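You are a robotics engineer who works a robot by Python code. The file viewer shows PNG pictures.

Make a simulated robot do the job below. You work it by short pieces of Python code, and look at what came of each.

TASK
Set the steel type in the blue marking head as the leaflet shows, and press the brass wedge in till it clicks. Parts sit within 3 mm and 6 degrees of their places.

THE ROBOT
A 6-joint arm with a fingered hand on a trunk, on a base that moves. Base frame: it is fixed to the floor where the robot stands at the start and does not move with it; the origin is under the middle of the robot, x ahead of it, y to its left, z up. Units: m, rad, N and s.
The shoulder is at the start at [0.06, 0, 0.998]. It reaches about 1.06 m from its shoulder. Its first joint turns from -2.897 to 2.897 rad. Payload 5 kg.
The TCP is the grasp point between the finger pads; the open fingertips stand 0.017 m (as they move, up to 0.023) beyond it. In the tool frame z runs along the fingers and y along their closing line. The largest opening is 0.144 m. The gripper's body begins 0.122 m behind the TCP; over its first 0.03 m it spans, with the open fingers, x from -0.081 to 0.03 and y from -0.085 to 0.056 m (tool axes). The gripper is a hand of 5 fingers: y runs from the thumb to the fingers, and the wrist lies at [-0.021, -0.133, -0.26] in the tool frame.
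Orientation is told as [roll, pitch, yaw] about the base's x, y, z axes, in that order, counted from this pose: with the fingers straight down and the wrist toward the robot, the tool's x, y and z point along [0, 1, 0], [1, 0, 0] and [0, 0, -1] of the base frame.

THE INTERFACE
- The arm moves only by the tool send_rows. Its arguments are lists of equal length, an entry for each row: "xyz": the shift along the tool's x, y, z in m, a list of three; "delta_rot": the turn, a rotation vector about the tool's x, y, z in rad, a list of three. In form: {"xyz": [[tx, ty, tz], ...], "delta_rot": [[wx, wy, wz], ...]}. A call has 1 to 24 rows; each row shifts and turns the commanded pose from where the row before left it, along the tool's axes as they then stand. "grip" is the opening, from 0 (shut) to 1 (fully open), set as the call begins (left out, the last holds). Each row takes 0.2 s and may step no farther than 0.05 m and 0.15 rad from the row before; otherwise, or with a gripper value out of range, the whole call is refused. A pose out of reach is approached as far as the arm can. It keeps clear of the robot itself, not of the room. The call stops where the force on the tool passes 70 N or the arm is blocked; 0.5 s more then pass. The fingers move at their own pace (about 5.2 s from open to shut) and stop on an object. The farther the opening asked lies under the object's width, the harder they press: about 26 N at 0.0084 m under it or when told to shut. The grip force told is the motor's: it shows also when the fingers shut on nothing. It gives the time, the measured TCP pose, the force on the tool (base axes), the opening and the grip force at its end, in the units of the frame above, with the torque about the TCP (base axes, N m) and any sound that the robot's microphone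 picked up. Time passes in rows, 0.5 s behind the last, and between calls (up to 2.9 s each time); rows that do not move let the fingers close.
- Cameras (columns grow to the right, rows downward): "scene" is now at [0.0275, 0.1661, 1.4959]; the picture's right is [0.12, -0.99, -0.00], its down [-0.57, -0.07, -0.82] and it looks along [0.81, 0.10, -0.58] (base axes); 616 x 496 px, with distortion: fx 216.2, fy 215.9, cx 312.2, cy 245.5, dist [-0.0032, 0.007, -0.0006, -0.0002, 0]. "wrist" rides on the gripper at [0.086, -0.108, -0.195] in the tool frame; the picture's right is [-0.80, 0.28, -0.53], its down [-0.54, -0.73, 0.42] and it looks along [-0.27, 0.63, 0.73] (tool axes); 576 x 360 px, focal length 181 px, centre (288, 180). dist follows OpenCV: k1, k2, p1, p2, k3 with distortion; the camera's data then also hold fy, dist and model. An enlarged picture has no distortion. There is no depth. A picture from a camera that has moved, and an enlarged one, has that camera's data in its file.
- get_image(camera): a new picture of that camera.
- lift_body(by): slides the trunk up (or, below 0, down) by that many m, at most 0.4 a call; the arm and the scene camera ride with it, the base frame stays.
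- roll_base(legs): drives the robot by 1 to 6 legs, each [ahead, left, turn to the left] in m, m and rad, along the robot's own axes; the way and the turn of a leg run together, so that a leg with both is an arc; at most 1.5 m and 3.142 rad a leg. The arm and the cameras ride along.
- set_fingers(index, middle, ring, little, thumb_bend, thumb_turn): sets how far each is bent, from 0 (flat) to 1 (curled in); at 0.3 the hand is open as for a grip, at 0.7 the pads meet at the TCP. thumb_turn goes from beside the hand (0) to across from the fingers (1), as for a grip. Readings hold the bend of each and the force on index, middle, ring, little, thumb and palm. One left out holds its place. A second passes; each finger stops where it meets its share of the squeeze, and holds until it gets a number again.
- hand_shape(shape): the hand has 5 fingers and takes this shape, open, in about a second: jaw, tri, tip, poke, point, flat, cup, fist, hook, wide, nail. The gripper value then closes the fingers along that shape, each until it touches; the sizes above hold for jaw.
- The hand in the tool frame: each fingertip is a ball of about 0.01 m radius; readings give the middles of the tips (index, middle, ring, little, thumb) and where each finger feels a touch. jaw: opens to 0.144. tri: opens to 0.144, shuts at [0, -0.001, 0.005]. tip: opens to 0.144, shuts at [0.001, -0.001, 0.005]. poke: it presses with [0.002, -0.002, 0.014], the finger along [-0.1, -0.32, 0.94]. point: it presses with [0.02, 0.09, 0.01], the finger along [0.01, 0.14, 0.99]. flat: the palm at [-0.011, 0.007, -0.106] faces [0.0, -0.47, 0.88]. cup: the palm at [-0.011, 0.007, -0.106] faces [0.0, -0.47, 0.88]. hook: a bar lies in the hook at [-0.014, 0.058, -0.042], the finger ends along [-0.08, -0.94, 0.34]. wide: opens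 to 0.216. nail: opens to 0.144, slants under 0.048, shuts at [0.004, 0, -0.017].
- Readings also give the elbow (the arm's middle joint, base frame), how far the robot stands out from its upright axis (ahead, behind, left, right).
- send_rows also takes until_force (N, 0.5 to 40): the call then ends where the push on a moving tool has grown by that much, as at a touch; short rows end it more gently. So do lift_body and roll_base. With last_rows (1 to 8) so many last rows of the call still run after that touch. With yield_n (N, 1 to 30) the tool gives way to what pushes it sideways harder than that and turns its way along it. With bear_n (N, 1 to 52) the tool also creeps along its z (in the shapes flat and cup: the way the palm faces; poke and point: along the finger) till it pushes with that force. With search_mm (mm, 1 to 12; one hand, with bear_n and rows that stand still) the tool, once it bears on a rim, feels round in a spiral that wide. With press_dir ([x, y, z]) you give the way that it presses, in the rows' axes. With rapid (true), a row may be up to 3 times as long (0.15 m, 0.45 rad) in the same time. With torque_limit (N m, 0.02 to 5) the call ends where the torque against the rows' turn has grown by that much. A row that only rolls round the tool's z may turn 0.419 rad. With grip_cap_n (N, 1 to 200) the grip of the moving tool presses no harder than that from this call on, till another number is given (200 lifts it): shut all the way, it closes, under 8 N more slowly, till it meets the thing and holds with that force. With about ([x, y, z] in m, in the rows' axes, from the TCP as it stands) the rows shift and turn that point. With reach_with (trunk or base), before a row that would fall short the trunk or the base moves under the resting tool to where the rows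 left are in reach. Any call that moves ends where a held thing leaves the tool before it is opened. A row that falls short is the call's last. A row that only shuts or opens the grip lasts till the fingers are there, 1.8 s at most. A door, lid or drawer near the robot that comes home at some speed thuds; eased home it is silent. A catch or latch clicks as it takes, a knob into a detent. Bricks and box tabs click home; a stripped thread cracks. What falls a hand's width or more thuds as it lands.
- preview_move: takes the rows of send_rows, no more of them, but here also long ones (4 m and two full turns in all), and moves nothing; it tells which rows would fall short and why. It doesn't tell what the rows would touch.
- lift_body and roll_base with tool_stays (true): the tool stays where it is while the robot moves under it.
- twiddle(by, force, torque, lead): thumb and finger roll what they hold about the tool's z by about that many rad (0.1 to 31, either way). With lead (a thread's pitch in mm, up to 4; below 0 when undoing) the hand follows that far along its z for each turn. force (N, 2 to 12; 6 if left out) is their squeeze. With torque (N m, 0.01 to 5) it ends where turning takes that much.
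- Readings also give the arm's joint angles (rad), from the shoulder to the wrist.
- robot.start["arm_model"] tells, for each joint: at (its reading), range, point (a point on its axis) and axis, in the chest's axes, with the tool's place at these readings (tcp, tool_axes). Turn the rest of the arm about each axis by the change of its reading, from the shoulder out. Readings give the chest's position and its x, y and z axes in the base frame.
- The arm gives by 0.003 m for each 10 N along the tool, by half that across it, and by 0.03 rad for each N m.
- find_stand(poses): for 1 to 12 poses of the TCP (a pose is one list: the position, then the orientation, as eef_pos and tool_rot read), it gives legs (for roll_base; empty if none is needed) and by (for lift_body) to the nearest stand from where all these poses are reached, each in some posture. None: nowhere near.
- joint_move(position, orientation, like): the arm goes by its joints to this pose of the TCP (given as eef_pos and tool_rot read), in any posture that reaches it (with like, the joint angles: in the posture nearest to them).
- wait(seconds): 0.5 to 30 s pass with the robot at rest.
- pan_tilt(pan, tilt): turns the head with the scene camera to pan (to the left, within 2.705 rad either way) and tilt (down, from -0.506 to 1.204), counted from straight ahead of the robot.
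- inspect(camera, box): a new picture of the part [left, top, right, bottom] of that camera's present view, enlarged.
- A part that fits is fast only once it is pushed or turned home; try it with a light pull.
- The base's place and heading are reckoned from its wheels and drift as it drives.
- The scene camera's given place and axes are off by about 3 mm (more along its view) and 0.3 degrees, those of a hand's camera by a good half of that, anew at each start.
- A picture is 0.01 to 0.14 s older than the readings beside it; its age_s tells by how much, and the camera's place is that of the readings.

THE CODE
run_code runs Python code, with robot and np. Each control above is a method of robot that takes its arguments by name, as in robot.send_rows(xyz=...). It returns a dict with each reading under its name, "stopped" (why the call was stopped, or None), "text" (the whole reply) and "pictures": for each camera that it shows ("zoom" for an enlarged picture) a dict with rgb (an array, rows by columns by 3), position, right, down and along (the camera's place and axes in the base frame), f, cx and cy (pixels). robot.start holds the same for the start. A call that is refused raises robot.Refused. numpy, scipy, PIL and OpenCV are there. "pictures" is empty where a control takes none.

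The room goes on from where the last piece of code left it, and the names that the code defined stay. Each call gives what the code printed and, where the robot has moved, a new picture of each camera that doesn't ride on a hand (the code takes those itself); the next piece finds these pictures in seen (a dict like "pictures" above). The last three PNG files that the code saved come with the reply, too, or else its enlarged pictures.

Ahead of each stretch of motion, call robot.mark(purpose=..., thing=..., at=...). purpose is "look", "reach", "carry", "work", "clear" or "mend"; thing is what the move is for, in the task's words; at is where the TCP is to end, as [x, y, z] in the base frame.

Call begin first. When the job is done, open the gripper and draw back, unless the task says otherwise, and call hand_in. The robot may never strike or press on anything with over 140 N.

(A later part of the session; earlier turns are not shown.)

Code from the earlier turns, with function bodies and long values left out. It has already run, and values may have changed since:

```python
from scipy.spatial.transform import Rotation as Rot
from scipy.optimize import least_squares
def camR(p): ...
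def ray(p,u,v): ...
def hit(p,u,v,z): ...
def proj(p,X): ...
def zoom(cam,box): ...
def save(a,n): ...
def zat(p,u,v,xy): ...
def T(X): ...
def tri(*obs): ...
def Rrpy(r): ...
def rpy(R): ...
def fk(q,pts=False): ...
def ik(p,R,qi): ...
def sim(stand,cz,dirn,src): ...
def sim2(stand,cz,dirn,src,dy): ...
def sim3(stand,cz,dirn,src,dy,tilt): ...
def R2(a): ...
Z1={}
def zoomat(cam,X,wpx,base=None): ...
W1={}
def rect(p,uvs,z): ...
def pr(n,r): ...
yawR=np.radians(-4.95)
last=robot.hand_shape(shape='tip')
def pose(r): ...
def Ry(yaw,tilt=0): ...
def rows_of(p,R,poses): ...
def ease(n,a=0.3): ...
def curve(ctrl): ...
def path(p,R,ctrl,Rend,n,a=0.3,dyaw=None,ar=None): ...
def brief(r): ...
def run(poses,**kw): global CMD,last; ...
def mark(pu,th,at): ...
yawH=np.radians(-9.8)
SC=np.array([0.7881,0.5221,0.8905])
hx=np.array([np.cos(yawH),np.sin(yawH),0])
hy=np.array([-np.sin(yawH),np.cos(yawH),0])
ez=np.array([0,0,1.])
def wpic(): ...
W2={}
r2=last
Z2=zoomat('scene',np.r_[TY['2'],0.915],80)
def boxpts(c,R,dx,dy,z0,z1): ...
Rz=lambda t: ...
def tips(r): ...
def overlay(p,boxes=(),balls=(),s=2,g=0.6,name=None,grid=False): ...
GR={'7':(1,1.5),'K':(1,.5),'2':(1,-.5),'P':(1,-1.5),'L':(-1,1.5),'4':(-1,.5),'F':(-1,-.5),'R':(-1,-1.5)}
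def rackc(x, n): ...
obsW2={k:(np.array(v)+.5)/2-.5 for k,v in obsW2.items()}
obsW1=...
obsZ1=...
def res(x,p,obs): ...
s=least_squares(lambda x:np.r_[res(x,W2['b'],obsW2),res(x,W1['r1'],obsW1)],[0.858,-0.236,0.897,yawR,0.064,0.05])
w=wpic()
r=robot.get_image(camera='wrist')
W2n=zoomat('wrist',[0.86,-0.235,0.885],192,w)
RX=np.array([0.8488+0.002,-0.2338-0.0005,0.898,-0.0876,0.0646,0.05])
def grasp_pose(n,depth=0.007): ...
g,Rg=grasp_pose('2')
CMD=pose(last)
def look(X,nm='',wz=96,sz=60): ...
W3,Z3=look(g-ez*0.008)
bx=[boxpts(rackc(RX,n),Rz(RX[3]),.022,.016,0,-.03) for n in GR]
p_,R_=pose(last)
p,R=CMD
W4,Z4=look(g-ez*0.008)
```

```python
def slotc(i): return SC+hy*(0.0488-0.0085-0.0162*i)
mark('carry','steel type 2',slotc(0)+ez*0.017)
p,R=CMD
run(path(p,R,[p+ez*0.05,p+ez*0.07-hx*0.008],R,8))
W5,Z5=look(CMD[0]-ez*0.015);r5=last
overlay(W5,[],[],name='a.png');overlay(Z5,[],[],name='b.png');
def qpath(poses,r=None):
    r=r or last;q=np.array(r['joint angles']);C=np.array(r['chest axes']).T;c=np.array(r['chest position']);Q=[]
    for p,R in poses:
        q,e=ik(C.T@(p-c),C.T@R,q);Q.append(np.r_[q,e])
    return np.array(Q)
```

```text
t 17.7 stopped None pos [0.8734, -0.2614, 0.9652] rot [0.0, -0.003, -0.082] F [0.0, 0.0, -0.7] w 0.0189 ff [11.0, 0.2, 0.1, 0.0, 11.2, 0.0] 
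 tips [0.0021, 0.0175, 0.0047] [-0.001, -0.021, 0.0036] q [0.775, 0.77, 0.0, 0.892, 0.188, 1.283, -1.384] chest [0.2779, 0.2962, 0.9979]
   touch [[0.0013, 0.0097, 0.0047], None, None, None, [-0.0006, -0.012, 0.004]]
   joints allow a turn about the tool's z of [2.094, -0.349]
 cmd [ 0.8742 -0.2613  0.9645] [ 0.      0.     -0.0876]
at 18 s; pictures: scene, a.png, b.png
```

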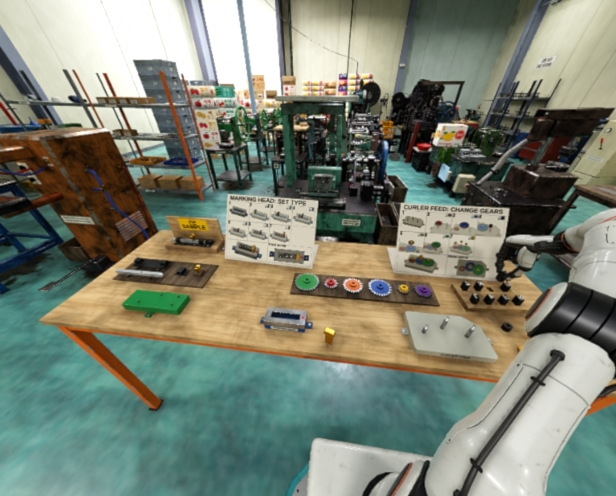

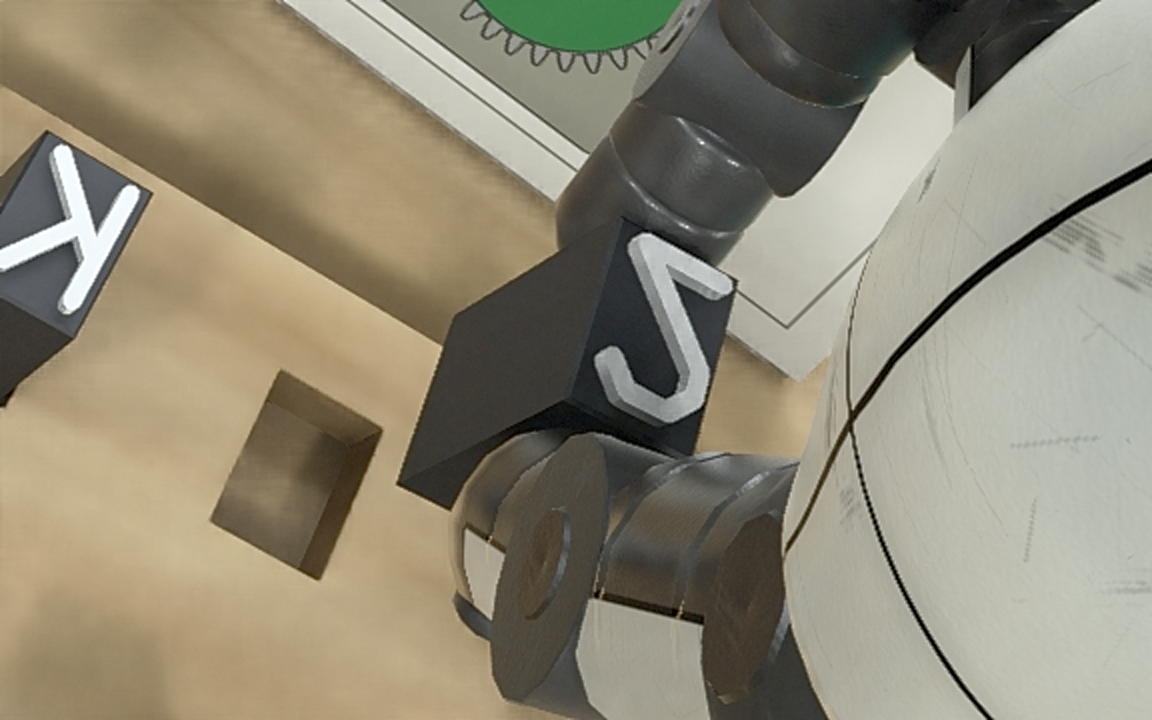

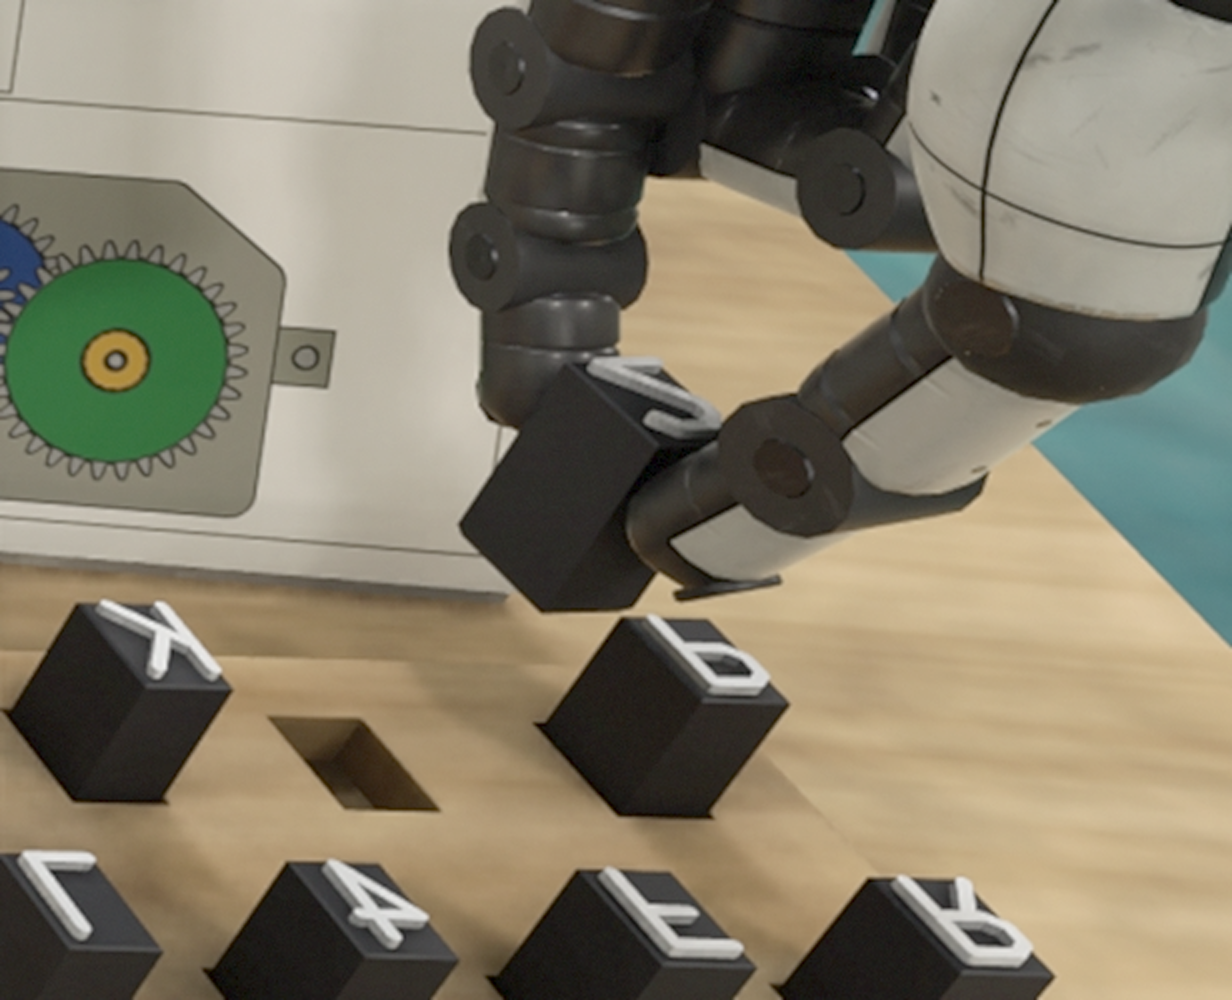

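```python
def px2(uv): return (np.array(uv,float)+.5)/2-.5
def fitbox(views,c0,R0_,H=None,dims=(.022,.016),offs=None):
    # views: list of (pic,{corner:uv}); views after the first get a free offset
    n=len(views)-1
    def f(x):
        R=Rot.from_rotvec(x[3:6]).as_matrix()@R0_;B=boxpts(x[:3],R,*dims,0,-(H or x[6]));out=[]
        for k,(p,o) in enumerate(views):
            off=x[7+3*(k-1):10+3*(k-1)] if k else 0
            out+= [(proj(p,B[list(o)]+off)-np.array([px2(v) for v in o.values()])).ravel()]
            if k: out+=[(off-(offs if offs is not None else 0))/0.003]
        return np.r_[np.concatenate(out),(x[6]-.04)/.02]
    s=least_squares(f,np.r_[c0,0,0,0,.04,np.zeros(3*n)],x_scale=1e-3)
    return s.x[:3],Rot.from_rotvec(s.x[3:6]).as_matrix()@R0_,s
c,Rt,s=fitbox([(W5,{0:(624,218),1:(740,281),3:(567,398),4:(455,317),7:(397,484)}),(Z5,{0:(574,363),3:(657,447),4:(459,524),7:(541,612),6:(632,609)})],CMD[0],Rz(RX[3]),offs=np.array([.009,-.003,0]))
print(c,np.degrees(s.x[3:6]),s.x[6:],np.std(s.fun)); print('in tool',CMD[1].T@(c-CMD[0]))
def carry_path(B,Rend,dyaw,n=24):
    p,R=CMD
    return path(p,R,[p-hx*0.04+hy*0.05+ez*(1.005-p[2]),(p+B)/2+ez*(1.02-(p[2]+B[2])/2)-hx*0.02,B-hy*0.07+ez*0.035,B],Rend,n,a=0.24,ar=0.08 if abs(dyaw)>2 else 0.3,dyaw=dyaw)
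B=slotc(0)-hx*0.003;B[2]=0.942
PP=carry_path(B,Ry(yawH-np.pi),-np.pi)
x,d=rows_of(*CMD,PP);print(np.linalg.norm(x,axis=1).max(),np.linalg.norm(d,axis=1).max())
print(np.c_[qpath(PP),[p for p,_ in PP]])
print(robot.preview_move(xyz=x,delta_rot=d)['text'])
```

```text
[ 0.8718 -0.262   0.9667] [-0.2818 -0.5168  2.9697] [ 0.0407  0.0092 -0.0048 -0.0005] 0.7686956178409172
in tool [-0.0009 -0.0023 -0.0022]
0.04638550707462036 0.14603931714499216
[[ 0.7671  0.7394  0.      0.9397  0.1884  1.2344 -1.3271  0.      0.8725 -0.2582  0.9666]
 [ 0.7497  0.6503  0.      1.0702  0.1845  1.1131 -1.1763  0.      0.8681 -0.2486  0.9724]
 [ 0.7187  0.5404  0.      1.2223  0.1444  0.9768 -0.9555  0.      0.8616 -0.2314  0.9804]
 [ 0.6734  0.4268  0.      1.3699  0.0533  0.8635 -0.6898  0.      0.8542 -0.2056  0.9892]
 [ 0.6095  0.3131  0.      1.5093 -0.104   0.7874 -0.3675  0.      0.8466 -0.1712  0.9974]
 [ 0.5224  0.2044  0.      1.6355 -0.3255  0.77    0.0017  0.      0.8395 -0.128   1.0043]
 [ 0.417   0.118   0.      1.7305 -0.5652  0.8281  0.3607  0.      0.8338 -0.0822  1.0091]
 [ 0.2994  0.0598  0.      1.7916 -0.7712  0.9528  0.6592  0.      0.8292 -0.0362  1.012 ]
 [ 0.1757  0.0296  0.      1.8218 -0.9268  1.1221  0.8886  0.      0.8253  0.01    1.0137]
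 [ 0.0531  0.0248  0.      1.8255 -1.0381  1.3142  1.0636  0.      0.8214  0.0562  1.0144]
 [-0.0628  0.0423  0.      1.8065 -1.1165  1.5133  1.2015  0.      0.8173  0.1024  1.0141]
 [-0.1681  0.078   0.      1.7687 -1.1709  1.7095  1.3149  0.      0.8132  0.1486  1.0129]
 [-0.261   0.1271  0.      1.7162 -1.2076  1.8972  1.4128  0.      0.809   0.1948  1.0106]
 [-0.3413  0.1853  0.      1.6529 -1.2306  2.0734  1.5016  0.      0.8047  0.2408  1.0072]
 [-0.4101  0.2488  0.      1.5824 -1.2418  2.2361  1.5869  0.      0.8003  0.2868  1.0028]
 [-0.4691  0.3147  0.      1.508  -1.2405  2.3824  1.6747  0.      0.7959  0.3326  0.9973]
 [-0.5198  0.3823  0.      1.4304 -1.2233  2.5079  1.7721  0.      0.7919  0.3784  0.9908]
 [-0.5636  0.4511  0.      1.3506 -1.1821  2.6033  1.8898  0.      0.7889  0.424   0.983 ]
 [-0.5986  0.5185  0.      1.2727 -1.1061  2.6536  2.0395  0.      0.7872  0.4673  0.9738]
 [-0.6181  0.5743  0.      1.2097 -0.9922  2.6477  2.2219  0.      0.7872  0.5024  0.9647]
 [-0.6244  0.6141  0.      1.1686 -0.8493  2.5921  2.4289  0.      0.7883  0.5292  0.956 ]
 [-0.6197  0.6342  0.      1.1546 -0.6953  2.503   2.6422  0.      0.7899  0.5478  0.9487]
 [-0.6117  0.6384  0.      1.16   -0.5754  2.4192  2.8058  0.      0.7914  0.5588  0.9438]
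 [-0.6091  0.6389  0.      1.1636 -0.5358  2.3892  2.8598  0.      0.792   0.5623  0.942 ]]
every row is in reach
fingertips at the last pose, as now bent (base frame): [[0.773, 0.562, 0.935], [0.796, 0.573, 1.023], [0.803, 0.596, 1.033], [0.805, 0.613, 1.04], [0.811, 0.559, 0.936]]
at 18 s; pictures: scene
```

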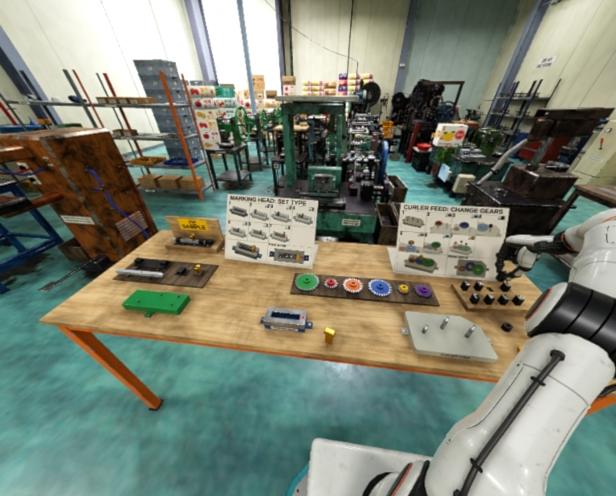

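```python
Rend=Ry(yawH-np.pi-np.radians(3))
PP=carry_path(B,Rend,-np.pi)
x,d=rows_of(*CMD,PP);print(np.linalg.norm(x,axis=1).max(),np.linalg.norm(d,axis=1).max())
for ex_ in (3,4,5):
    PQ=PP[1::2]+[(B-ez*0.034,Ry(yawH-np.pi-np.radians(ex_)))]
    print(qpath(PQ)[-2:])
    x,d=rows_of(*CMD,PQ)
    print(robot.preview_move(xyz=x,delta_rot=d)['text'])
```

```text
0.046385507074620344 0.14841033046845623
[[-0.5994  0.6281  0.      1.1808 -0.4877  2.3503  2.9249  0.    ]
 [-0.5993  0.6483  0.      1.2323 -0.4185  2.2356  2.9732  0.    ]]
every row is in reach
fingertips at the last pose, as now bent (base frame): [[0.773, 0.563, 0.901], [0.796, 0.572, 0.989], [0.804, 0.595, 0.999], [0.808, 0.612, 1.006], [0.811, 0.558, 0.902]]
[[-0.5994  0.6281  0.      1.1808 -0.4877  2.3503  2.9249  0.    ]
 [-0.5961  0.6447  0.      1.2381 -0.4042  2.2239  2.9926  0.    ]]
every row is in reach
fingertips at the last pose, as now bent (base frame): [[0.773, 0.563, 0.901], [0.797, 0.572, 0.989], [0.805, 0.595, 0.999], [0.809, 0.612, 1.006], [0.811, 0.557, 0.902]]
[[-0.5994  0.6281  0.      1.1808 -0.4877  2.3503  2.9249  0.    ]
 [-0.5929  0.641   0.      1.244  -0.39    2.212   3.012   0.    ]]
every row is in reach
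fingertips at the last pose, as now bent (base frame): [[0.773, 0.564, 0.901], [0.797, 0.572, 0.989], [0.806, 0.595, 0.999], [0.81, 0.611, 1.006], [0.811, 0.557, 0.902]]
at 18 s; pictures: scene
```

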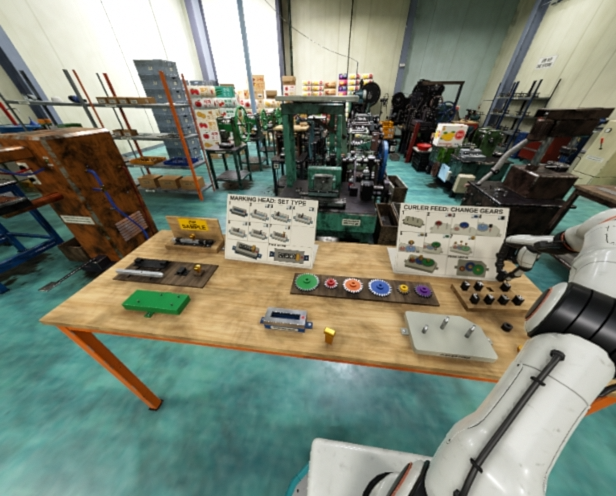

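```python
B=slotc(0)-hx*0.005-hy*0.002;B[2]=0.941
run(carry_path(B,Rend,-np.pi))
W6,Z6=look(CMD[0]-ez*0.03,wz=112,sz=60);r6=last
W6h=zoomat('wrist',SC,176)
overlay(W6,[],[],name='a.png');overlay(Z6,[],[],name='b.png');overlay(W6h,[],[],name='c.png');
```

```text
t 23.4 stopped None pos [0.7877, 0.5595, 0.9383] rot [0.002, 0.002, 2.922] F [0.0, 0.0, -0.9] w 0.0178 ff [10.4, 0.1, 0.1, 0.0, 10.6, 0.1] 
 tips [0.0008, 0.0167, 0.0055] [-0.0012, -0.0194, 0.0038] q [-0.597, 0.609, 0.0, 1.218, -0.475, 2.323, 2.93] chest [0.2779, 0.298, 0.9981]
   touch [[0.0004, 0.01, 0.0054], None, None, None, [-0.0007, -0.012, 0.004]]
   joints allow a turn about the tool's z of [0.0, -3.665]
 cmd [0.7897 0.5607 0.941 ] [0.     0.     2.9182]
at 23 s; pictures: scene, a.png, b.png, c.png
```

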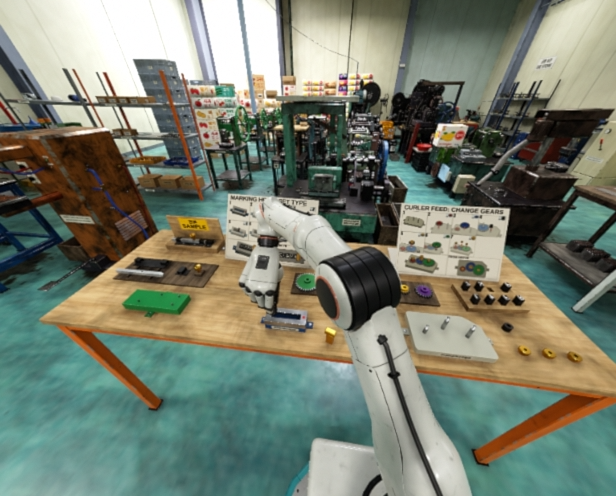

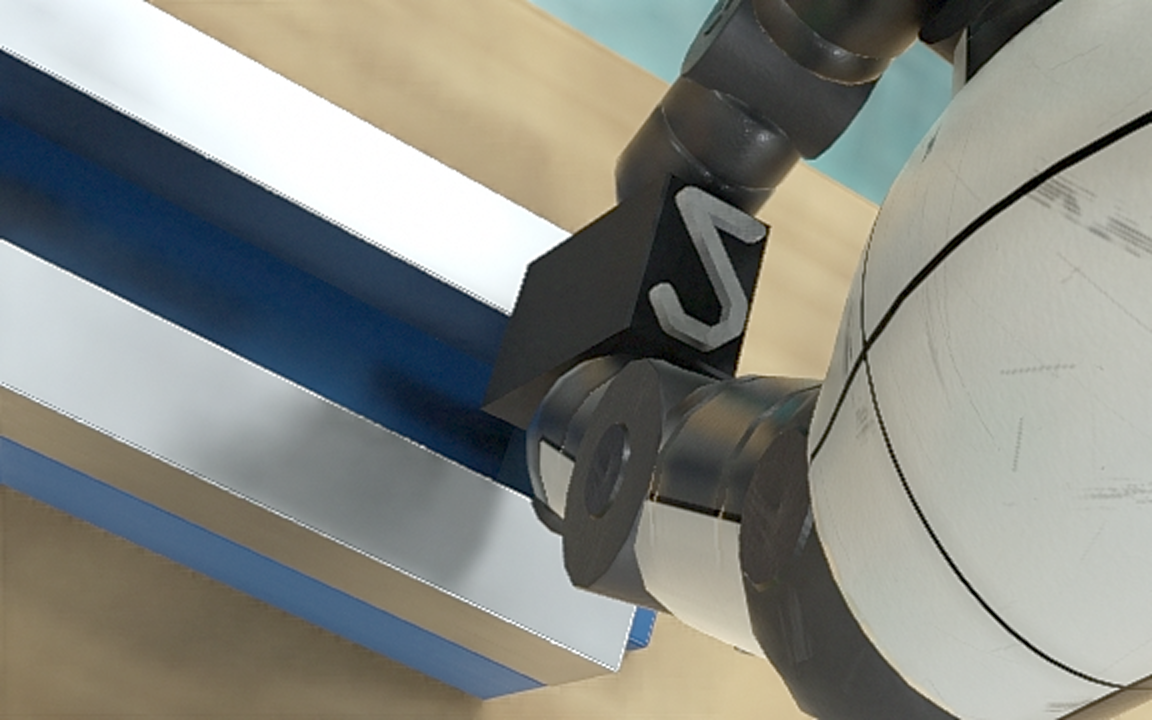

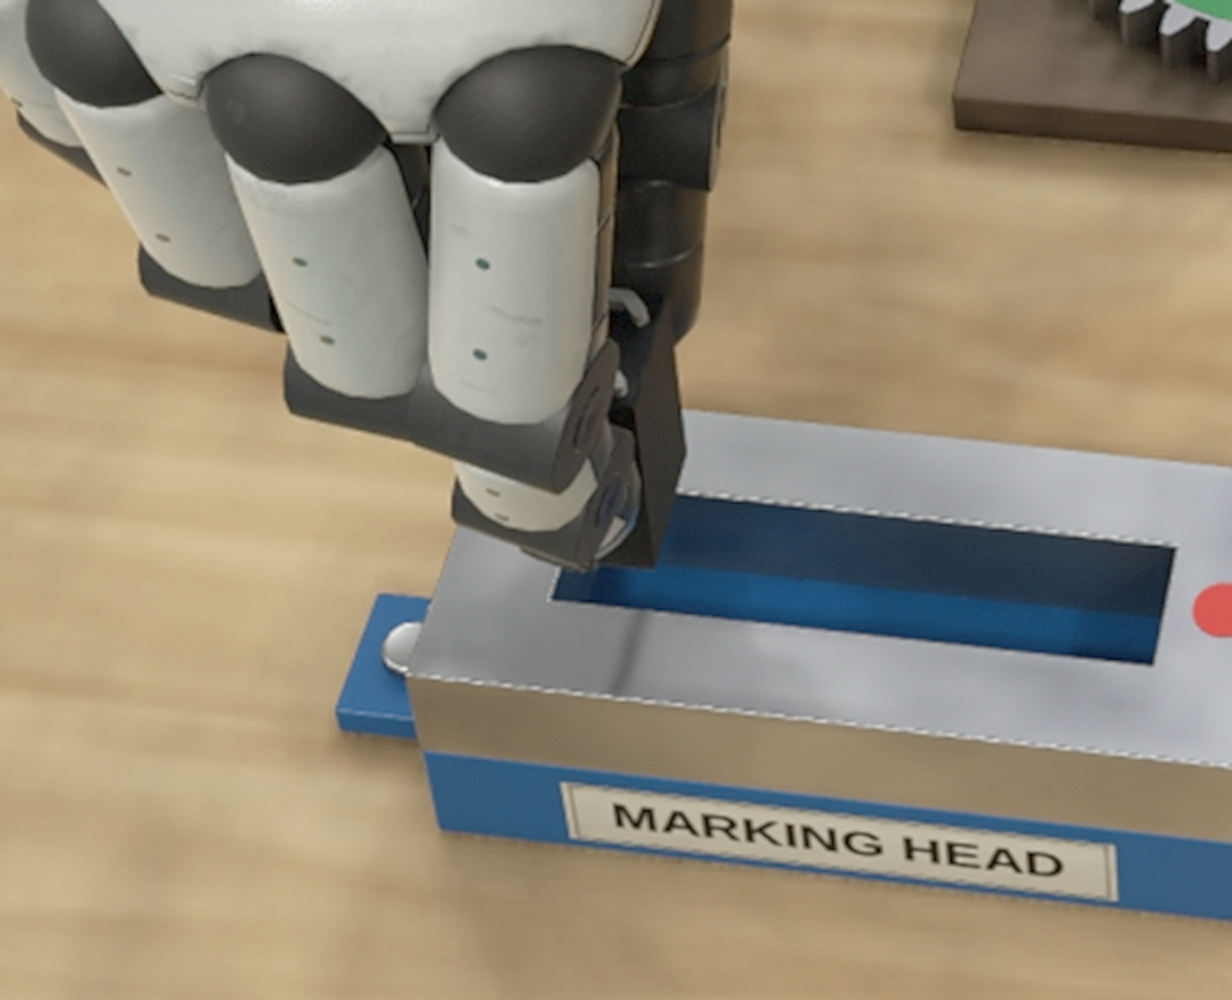

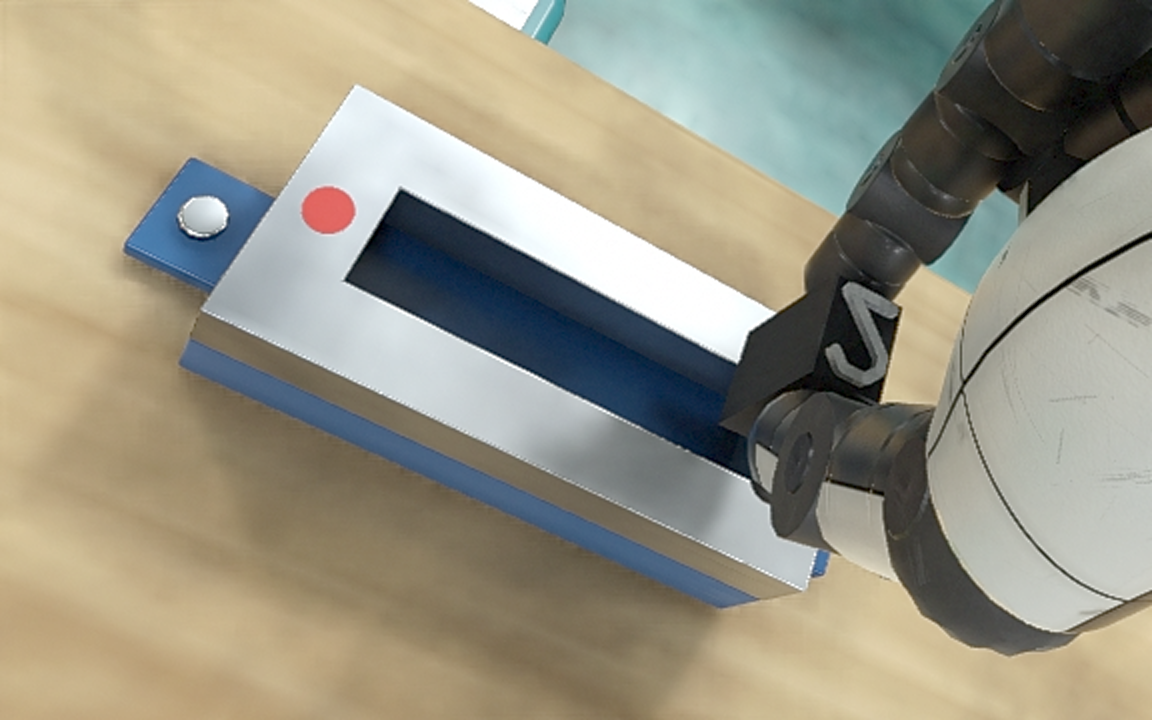

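```python
from scipy.ndimage import map_coordinates, gaussian_filter1d
I3=np.eye(3)
DIM=dict(hx=.056,hy=.136,sx=.0232,sy=.0976,hh=.04)
# params: wrist head pose(6), scene head pose(6), part pose in head frame (6: bottom centre, rotvec), dims(5)
def models(x,part='type'):
    d=x[18:23];Rp=Rot.from_rotvec(x[15:18]).as_matrix()
    m={'head':boxpts(np.zeros(3),I3,d[0],d[1],0,-d[4]),'slot':boxpts(np.zeros(3),I3,d[2],d[3],0,-.02),'type':boxpts(x[12:15],Rp,.022,.016,.04,0)}
    return m
def toW(x,cam,P):
    y=x[:6] if cam=='w' else x[6:12]
    return y[:3]+np.atleast_2d(P)@(Rz(yawH)@Rot.from_rotvec(y[3:6]).as_matrix()).T
D0=np.array(list(DIM.values()));DS=np.array([.001,.001,.001,.001,.001])
def prior(x): return np.r_[x[3:5]/.006,x[9:11]/.006,(x[18:23]-D0)/DS,x[15:18]/0.1]*0.5
def fitpts(obs,x0):
    def f(x):
        m=models(x)
        return np.r_[np.concatenate([(proj(p,toW(x,cam,m[o][list(c)]))-px2(list(c.values()))).ravel() for p,cam,o,c in obs]),prior(x)]
    return least_squares(f,x0,x_scale=1e-3)
def show(x):
    print('headW',x[:3],np.degrees(x[3:6]),'\nheadS',x[6:9],np.degrees(x[9:12]),'\npart bottom mm',(x[12:15]*1e3).round(2),'rot deg',np.degrees(x[15:18]).round(2),'dims',(x[18:23]*1e3).round(2))
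obs=[(W6h,'w','head',{2:(356,85),1:(202,310),0:(806,589),5:(180,364),4:(722,608)}),(W6h,'w','slot',{2:(400,187),1:(344,281)}),
(Z6,'s','head',{3:(408,676),7:(440,828)}),(Z6,'s','slot',{3:(552,600),2:(1154,665),1:(1176,546)}),
(W6,'w','type',{2:(671,174),3:(771,225),1:(631,327),6:(528,264),5:(483,407)}),(Z6,'s','type',{1:(674,318),2:(634,414),6:(655,567),5:(687,455)})]
x0=np.r_[SC,0,0,0,SC,0,0,0,0,.04,.01,0,0,0,D0]
s=fitpts(obs,x0);show(s.x);print(np.std(s.fun));X6=s.x
def edgepts(p,A,B,t0=.12,t1=.88,rng=3,thr=2.0,step=5,nmax=14):
    a,b=proj(p,[A,B]);L=np.linalg.norm(b-a)
    if L<6: return np.zeros((0,2))
    u=(b-a)/L;n=np.array([-u[1],u[0]]);H,W=p['rgb'].shape[:2]
    im=p.setdefault('_f',p['rgb'].astype(np.float32));out=[]
    ts=[t for t in np.linspace(t0,t1,max(2,int(L*(t1-t0)/step))) if 7<(a+(b-a)*t)[0]<W-8 and 7<(a+(b-a)*t)[1]<H-8]
    if len(ts)>nmax: ts=np.linspace(ts[0],ts[-1],nmax)
    ss=np.arange(-rng-2,rng+2.01,.25)
    for t in ts:
        c=a+(b-a)*t;P=c+ss[:,None,None]*n+np.arange(-2.5,2.6,1)[None,:,None]*u
        pr_=np.stack([map_coordinates(im[...,k],[P[...,1],P[...,0]],order=1).mean(1) for k in range(3)],1)
        g=np.linalg.norm(gaussian_filter1d(pr_,3,axis=0,order=1),axis=1)*4;g=g[8:-8];i=g.argmax()
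        if 0<i<len(g)-1 and g[i]>thr:
            o=.5*(g[i-1]-g[i+1])/(g[i-1]-2*g[i]+g[i+1]);out.append(c+n*(ss[8+i]+o*.25))
    return np.array(out).reshape(-1,2)
def fitedges(spec,x,free=None,its=(4,2.5,2),mod=None):
    mod=mod or models;x=x.copy();free=np.arange(len(x)) if free is None else np.array(free)
    for rng in its:
        m=mod(x);E=[]
        for p,cam,o,eds in spec:
            for e in eds:
                A,B=toW(x,cam,m[o][list(e[:2])]);pts=edgepts(p,A,B,*e[2:],rng=rng)
                if len(pts): E.append((p,cam,o,e,pts))
        def rs(xx):
            m=mod(xx);out=[]
            for p,cam,o,e,pts in E:
                a,b=proj(p,toW(xx,cam,m[o][list(e[:2])]));u=(b-a)/np.linalg.norm(b-a);out.append((pts-a)@[-u[1],u[0]])
            return out
        def f(y):
            xx=x.copy();xx[free]=y;return np.r_[np.concatenate(rs(xx)),prior(xx)]
        s=least_squares(f,x[free],x_scale=1e-3,loss='soft_l1',f_scale=.5);x[free]=s.x
    info=[(cam,o,e[:2],len(r),round(float(np.median(r)),2),round(float(r.std()),2)) for (p,cam,o,e,pts),r in zip(E,rs(x))]
    return x,info
Z6h=zoomat('scene',SC,64)
spec=[(W6h,'w','head',[(2,1),(1,0),(2,3,.05,.7),(5,4)]),(W6h,'w','slot',[(2,1),(1,0,.05,.85),(2,3,.05,.7)]),
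(W6,'w','head',[(1,0),(2,3,.05,.7),(0,3,.03,.15)]),(W6,'w','slot',[(1,0,.05,.85),(2,3,.05,.7)]),
(Z6h,'s','head',[(3,2),(2,1),(1,0,.05,.7),(3,0,.05,.4),(7,6)]),(Z6h,'s','slot',[(3,2),(2,1),(1,0,.05,.75),(3,0,.05,.25)]),
(W6,'w','type',[(2,3),(2,1),(2,6),(6,5),(1,5),(3,0,.15,.9),(5,4,.08,.4)]),(Z6,'s','type',[(1,5,.25,.9),(5,6),(2,6,.5,.9),(6,7,.08,.45),(1,2)])]
X6,info=fitedges(spec,X6);show(X6);print(info)
def ov(x,p,cam,name,mod=None):
    m=(mod or models)(x);overlay(p,[toW(x,cam,v[:4] if k in('head','slot') else v) for k,v in m.items()],name=name)
ov(X6,W6,'w','a.png');ov(X6,Z6,'s','b.png')
c=toW(X6,'w',models(X6)['type'][:4].mean(0))[0]
print('in cam now',camR(W6).T@(c-W6['position']))
c5,_,_=fitbox([(W5,{0:(624,218),1:(740,281),3:(567,398),4:(455,317),7:(397,484)}),(Z5,{0:(574,363),3:(657,447),4:(459,524),7:(541,612),6:(632,609)})],np.array([0.8718,-0.262,0.9667]),Rz(RX[3]),H=.04,offs=np.array([.009,-.003,0]))
print('in cam before',camR(W5).T@(c5-W5['position']))
```

```text
headW [0.7813 0.5248 0.8831] [-0.6786  0.1405  0.1738] 
headS [0.8049 0.5246 0.8683] [ 0.4529 -0.0597  0.2992] 
part bottom mm [-2.53 39.19 14.32] rot deg [ 1.08 -2.07  0.57] dims [ 57.09 139.3   23.39 101.23  42.05]
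1.1376403336904621
headW [0.7825 0.5236 0.8862] [-0.629  -0.9938 -0.0633] 
headS [0.7951 0.5233 0.8817] [0.278  0.5028 0.0169] 
part bottom mm [-2.45 38.71 13.57] rot deg [ 0.66 -1.07  1.25] dims [ 57.1  137.82  23.33  99.67  38.65]
[('w', 'head', (2, 1), 14, 0.09, 0.19), ('w', 'head', (1, 0), 14, 0.07, 0.16), ('w', 'head', (2, 3), 14, 0.05, 0.16), ('w', 'head', (5, 4), 14, -0.01, 0.08), ('w', 'slot', (2, 1), 8, 0.01, 0.03), ('w', 'slot', (1, 0), 14, -0.07, 0.12), ('w', 'slot', (2, 3), 14, -0.36, 0.12), ('w', 'head', (1, 0), 14, 0.04, 0.11), ('w', 'head', (2, 3), 14, 0.14, 0.13), ('w', 'head', (0, 3), 4, -0.03, 0.08), ('w', 'slot', (1, 0), 14, 0.1, 0.14), ('w', 'slot', (2, 3), 14, -0.06, 0.15), ('s', 'head', (3, 2), 14, 0.14, 0.21), ('s', 'head', (2, 1), 14, -0.08, 0.07), ('s', 'head', (1, 0), 14, 0.09, 0.06), ('s', 'head', (3, 0), 9, -0.26, 0.46), ('s', 'head', (7, 6), 12, -0.03, 0.34), ('s', 'slot', (3, 2), 14, -0.24, 0.07), ('s', 'slot', (2, 1), 8, 0.1, 0.02), ('s', 'slot', (1, 0), 14, -0.21, 0.1), ('s', 'slot', (3, 0), 2, 0.52, 0.04), ('w', 'type', (2, 3), 8, 0.25, 0.37), ('w', 'type', (2, 1), 12, -0.69, 0.12), ('w', 'type', (2, 6), 11, 0.63, 0.38), ('w', 'type', (6, 5), 11, -0.23, 0.3), ('w', 'type', (1, 5), 12, 0.01, 0.17), ('w', 'type', (3, 0), 11, 0.41, 0.2), ('w', 'type', (5, 4), 3, 0.53, 0.09), ('s', 'type', (1, 5), 10, -0.33, 0.17), ('s', 'type', (5, 6), 8, 0.18, 0.12), ('s', 'type', (2, 6), 4, 0.02, 0.09), ('s', 'type', (6, 7), 3, -0.49, 0.52), ('s', 'type', (1, 2), 8, 0.14, 0.89)]
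in cam now [-0.0023  0.0501  0.2346]
in cam before [-0.0029  0.0503  0.2323]
at 23 s; pictures: a.png, b.png
```

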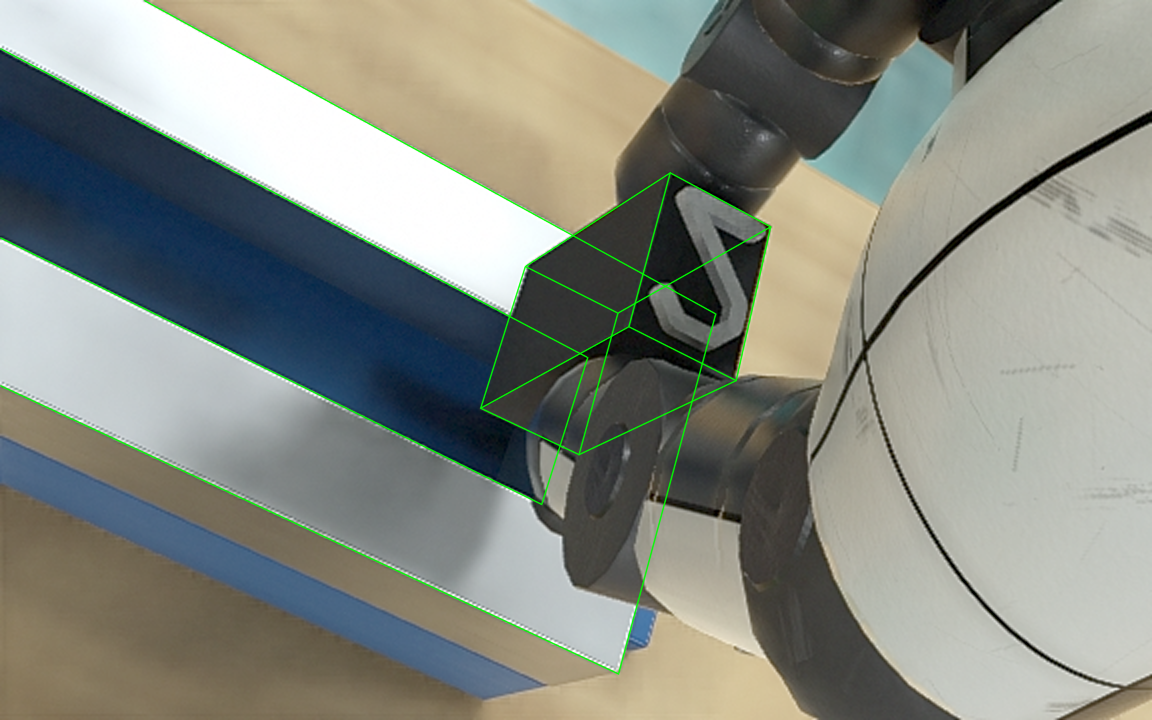

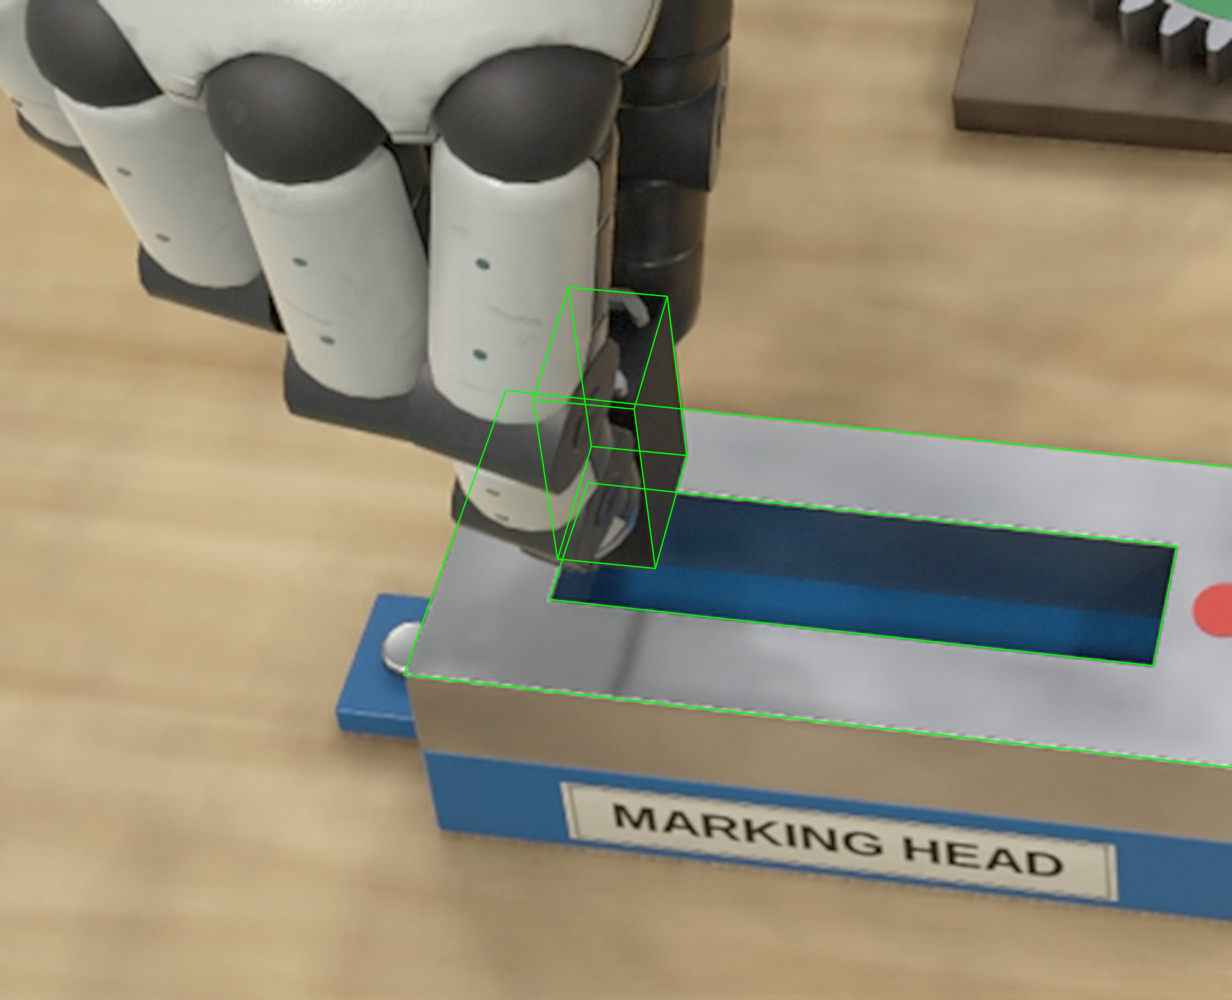

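```python
def models(x):
    d=x[18:23];Rp=Rot.from_rotvec(x[15:18]).as_matrix()
    return {'head':boxpts(np.zeros(3),I3,d[0],d[1],0,-d[4]),'slot':boxpts(np.zeros(3),I3,d[2],d[3],0,-.02),'type':boxpts(x[12:15],Rp,x[23],x[24],x[25],0)}
def prior(x): return np.r_[x[3:5]/.004,x[9:11]/.004,(x[8]-0.891)/0.001,(x[18:23]-D0)/DS,x[15:18]/0.1,(x[23:26]-[.0218,.0158,.0398])/.0003]
def pxs(uv): return np.array(uv)
spec=[(W6h,'w','head',[(2,1),(1,0),(2,3,.05,.7)]),(W6h,'w','slot',[(2,1),(1,0,.05,.85),(2,3,.05,.7)]),
(W6,'w','head',[(1,0),(2,3,.05,.7),(0,3,.03,.15)]),(W6,'w','slot',[(1,0,.05,.85),(2,3,.05,.7)]),
(Z6h,'s','head',[(3,2),(2,1),(1,0,.05,.7),(3,0,.05,.4)]),(Z6h,'s','slot',[(3,2),(2,1),(1,0,.05,.75),(3,0,.05,.25)]),
(W6,'w','type',[(2,3),(2,1),(2,6),(6,5),(1,5),(3,0,.15,.9),(5,4,.08,.4)]),(Z6,'s','type',[(1,5,.25,.9),(5,6),(2,6,.5,.9),(6,7,.08,.45),(1,2)])]
x=np.r_[X6[:23],.0218,.0158,.0398]
X6,info=fitedges(spec,x);show(X6);print(X6[23:]*1e3);print(info)
# slot alone, from the unobstructed picture
sp=[(Z1['head'],'s','head',[(3,2),(2,1),(1,0),(3,0)]),(Z1['head'],'s','slot',[(3,2),(2,1),(1,0),(3,0)])]
x=X6.copy();x[6:12]=np.r_[SC,0,0,0];x[18:23]=D0
x,info=fitedges(sp,x,free=list(range(6,12))+[18,19,20,21]);show(x);print(info)
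print('camera-based TCP',W6['position']-pose(last)[1]@np.array([0.0863,-0.1099,-0.1943]))
```

```text
headW [0.7839 0.5225 0.8899] [-0.2988 -0.1078 -0.1955] 
headS [0.7881 0.5224 0.891 ] [0.2714 0.0327 0.0298] 
part bottom mm [-2.51 37.8  13.92] rot deg [ 0.64 -1.13  1.07] dims [ 55.9  135.8   22.84  98.19  40.  ]
[21.8402 15.4507 39.7801]
[('w', 'head', (2, 1), 14, 0.08, 0.14), ('w', 'head', (1, 0), 14, 0.12, 0.13), ('w', 'head', (2, 3), 14, 0.1, 0.12), ('w', 'slot', (2, 1), 8, -0.02, 0.04), ('w', 'slot', (1, 0), 14, -0.1, 0.13), ('w', 'slot', (2, 3), 14, -0.39, 0.11), ('w', 'head', (1, 0), 14, 0.02, 0.09), ('w', 'head', (2, 3), 14, 0.23, 0.11), ('w', 'head', (0, 3), 4, -0.05, 0.02), ('w', 'slot', (1, 0), 14, 0.03, 0.15), ('w', 'slot', (2, 3), 14, -0.16, 0.15), ('s', 'head', (3, 2), 14, 0.15, 0.19), ('s', 'head', (2, 1), 14, -0.1, 0.09), ('s', 'head', (1, 0), 14, 0.08, 0.08), ('s', 'head', (3, 0), 9, -0.24, 0.47), ('s', 'slot', (3, 2), 14, -0.24, 0.08), ('s', 'slot', (2, 1), 8, 0.13, 0.03), ('s', 'slot', (1, 0), 14, -0.18, 0.08), ('s', 'slot', (3, 0), 2, 0.54, 0.02), ('w', 'type', (2, 3), 8, 0.68, 0.36), ('w', 'type', (2, 1), 12, -0.44, 0.11), ('w', 'type', (2, 6), 11, 0.61, 0.48), ('w', 'type', (6, 5), 11, -0.19, 0.16), ('w', 'type', (1, 5), 12, 0.28, 0.37), ('w', 'type', (3, 0), 12, 0.05, 0.08), ('w', 'type', (5, 4), 3, 0.39, 0.09), ('s', 'type', (1, 5), 10, -0.17, 0.3), ('s', 'type', (5, 6), 9, 0.16, 0.12), ('s', 'type', (2, 6), 4, -0.11, 0.08), ('s', 'type', (6, 7), 3, -0.41, 0.53), ('s', 'type', (1, 2), 9, -0.02, 0.88)]
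headW [0.7839 0.5225 0.8899] [-0.2988 -0.1078 -0.1955] 
headS [0.7878 0.5224 0.891 ] [ 0.0551  0.0097 -0.1418] 
part bottom mm [-2.51 37.8  13.92] rot deg [ 0.64 -1.13  1.07] dims [ 56.05 135.87  22.67  98.02  40.  ]
[('s', 'head', (3, 2), 14, -0.0, 0.1), ('s', 'head', (2, 1), 14, -0.17, 0.11), ('s', 'head', (1, 0), 14, 0.03, 0.09), ('s', 'head', (3, 0), 14, -0.24, 0.44), ('s', 'slot', (3, 2), 14, -0.01, 0.07), ('s', 'slot', (2, 1), 8, 0.35, 0.04), ('s', 'slot', (1, 0), 14, -0.02, 0.14), ('s', 'slot', (3, 0), 8, 0.33, 0.03)]
camera-based TCP [0.7849 0.5608 0.9391]
at 23 s; pictures: none, as the robot has not moved
```

```python
D0=np.array([.056,.13585,.0228,.0981,.04]);DS=np.array([.0001,.0001,.0001,.0001,.001])
RH=Rz(yawH)
def corrected(x,target,rot=1.0,trot=(0,0,0)):
    # tool pose that brings the part's bottom centre to target (head frame), squared up
    p,R=CMD;pm=pose(last)[0]
    b=toW(x,'w',x[12:15])[0]-pm
    dR=Rot.from_rotvec(RH@((np.radians(trot)-x[15:18])*rot)).as_matrix()
    return p+RH@(np.array(target)-x[12:15])+b-dR@b,dR@R
def pics(i=0):
    w=wpic();P={}
    P['W']=zoomat('wrist',CMD[0]-ez*0.022,96,w);P['Wh']=zoomat('wrist',SC,192,w)
    sp=robot.get_image(camera='scene')['pictures']['scene']
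    P['Z']=zoomat('scene',CMD[0]-ez*0.025,56,sp);P['Zh']=zoomat('scene',SC,64,sp);return P
def predict(x,old,new):
    x=x.copy();dR=new[1]@old[1].T;b=toW(x,'w',x[12:15])[0]-old[0]
    x[12:15]+=RH.T@(new[0]-old[0]+dR@b-b);x[15:18]+=RH.T@Rot.from_matrix(dR).as_rotvec();return x
w=wpic();print(w['position'],W6['position'])
old=CMD;pt,Rt=corrected(X6,[0,.0402,.0025])
run(path(*CMD,[pt+ez*0.005,pt],Rt,5))
P7=pics();x=predict(X6,old,CMD)
ov(x,P7['W'],'w','a.png');ov(x,P7['Z'],'s','b.png')
```

```text
[0.8731 0.4531 1.1338] [0.8731 0.4531 1.1338]
t 24.6 stopped None pos [0.7901, 0.5633, 0.9273] rot [0.015, -0.009, 2.906] F [0.5, 1.0, -1.9] w 0.0178 ff [10.4, 0.1, 0.0, 0.1, 10.5, 0.0] 
 tips [0.0008, 0.0167, 0.0055] [-0.0012, -0.0194, 0.0038] q [-0.599, 0.639, 0.0, 1.203, -0.464, 2.314, 2.957] chest [0.278, 0.298, 0.9981]
   touch [[0.0003, 0.0098, 0.0046], None, None, None, [-0.001, -0.0115, 0.0041]]
   joints allow a turn about the tool's z of [0.0, -3.665]
 cmd [0.7933 0.5629 0.9296] [ 0.0123 -0.0191  2.8994]
at 25 s; pictures: scene, a.png, b.png
```

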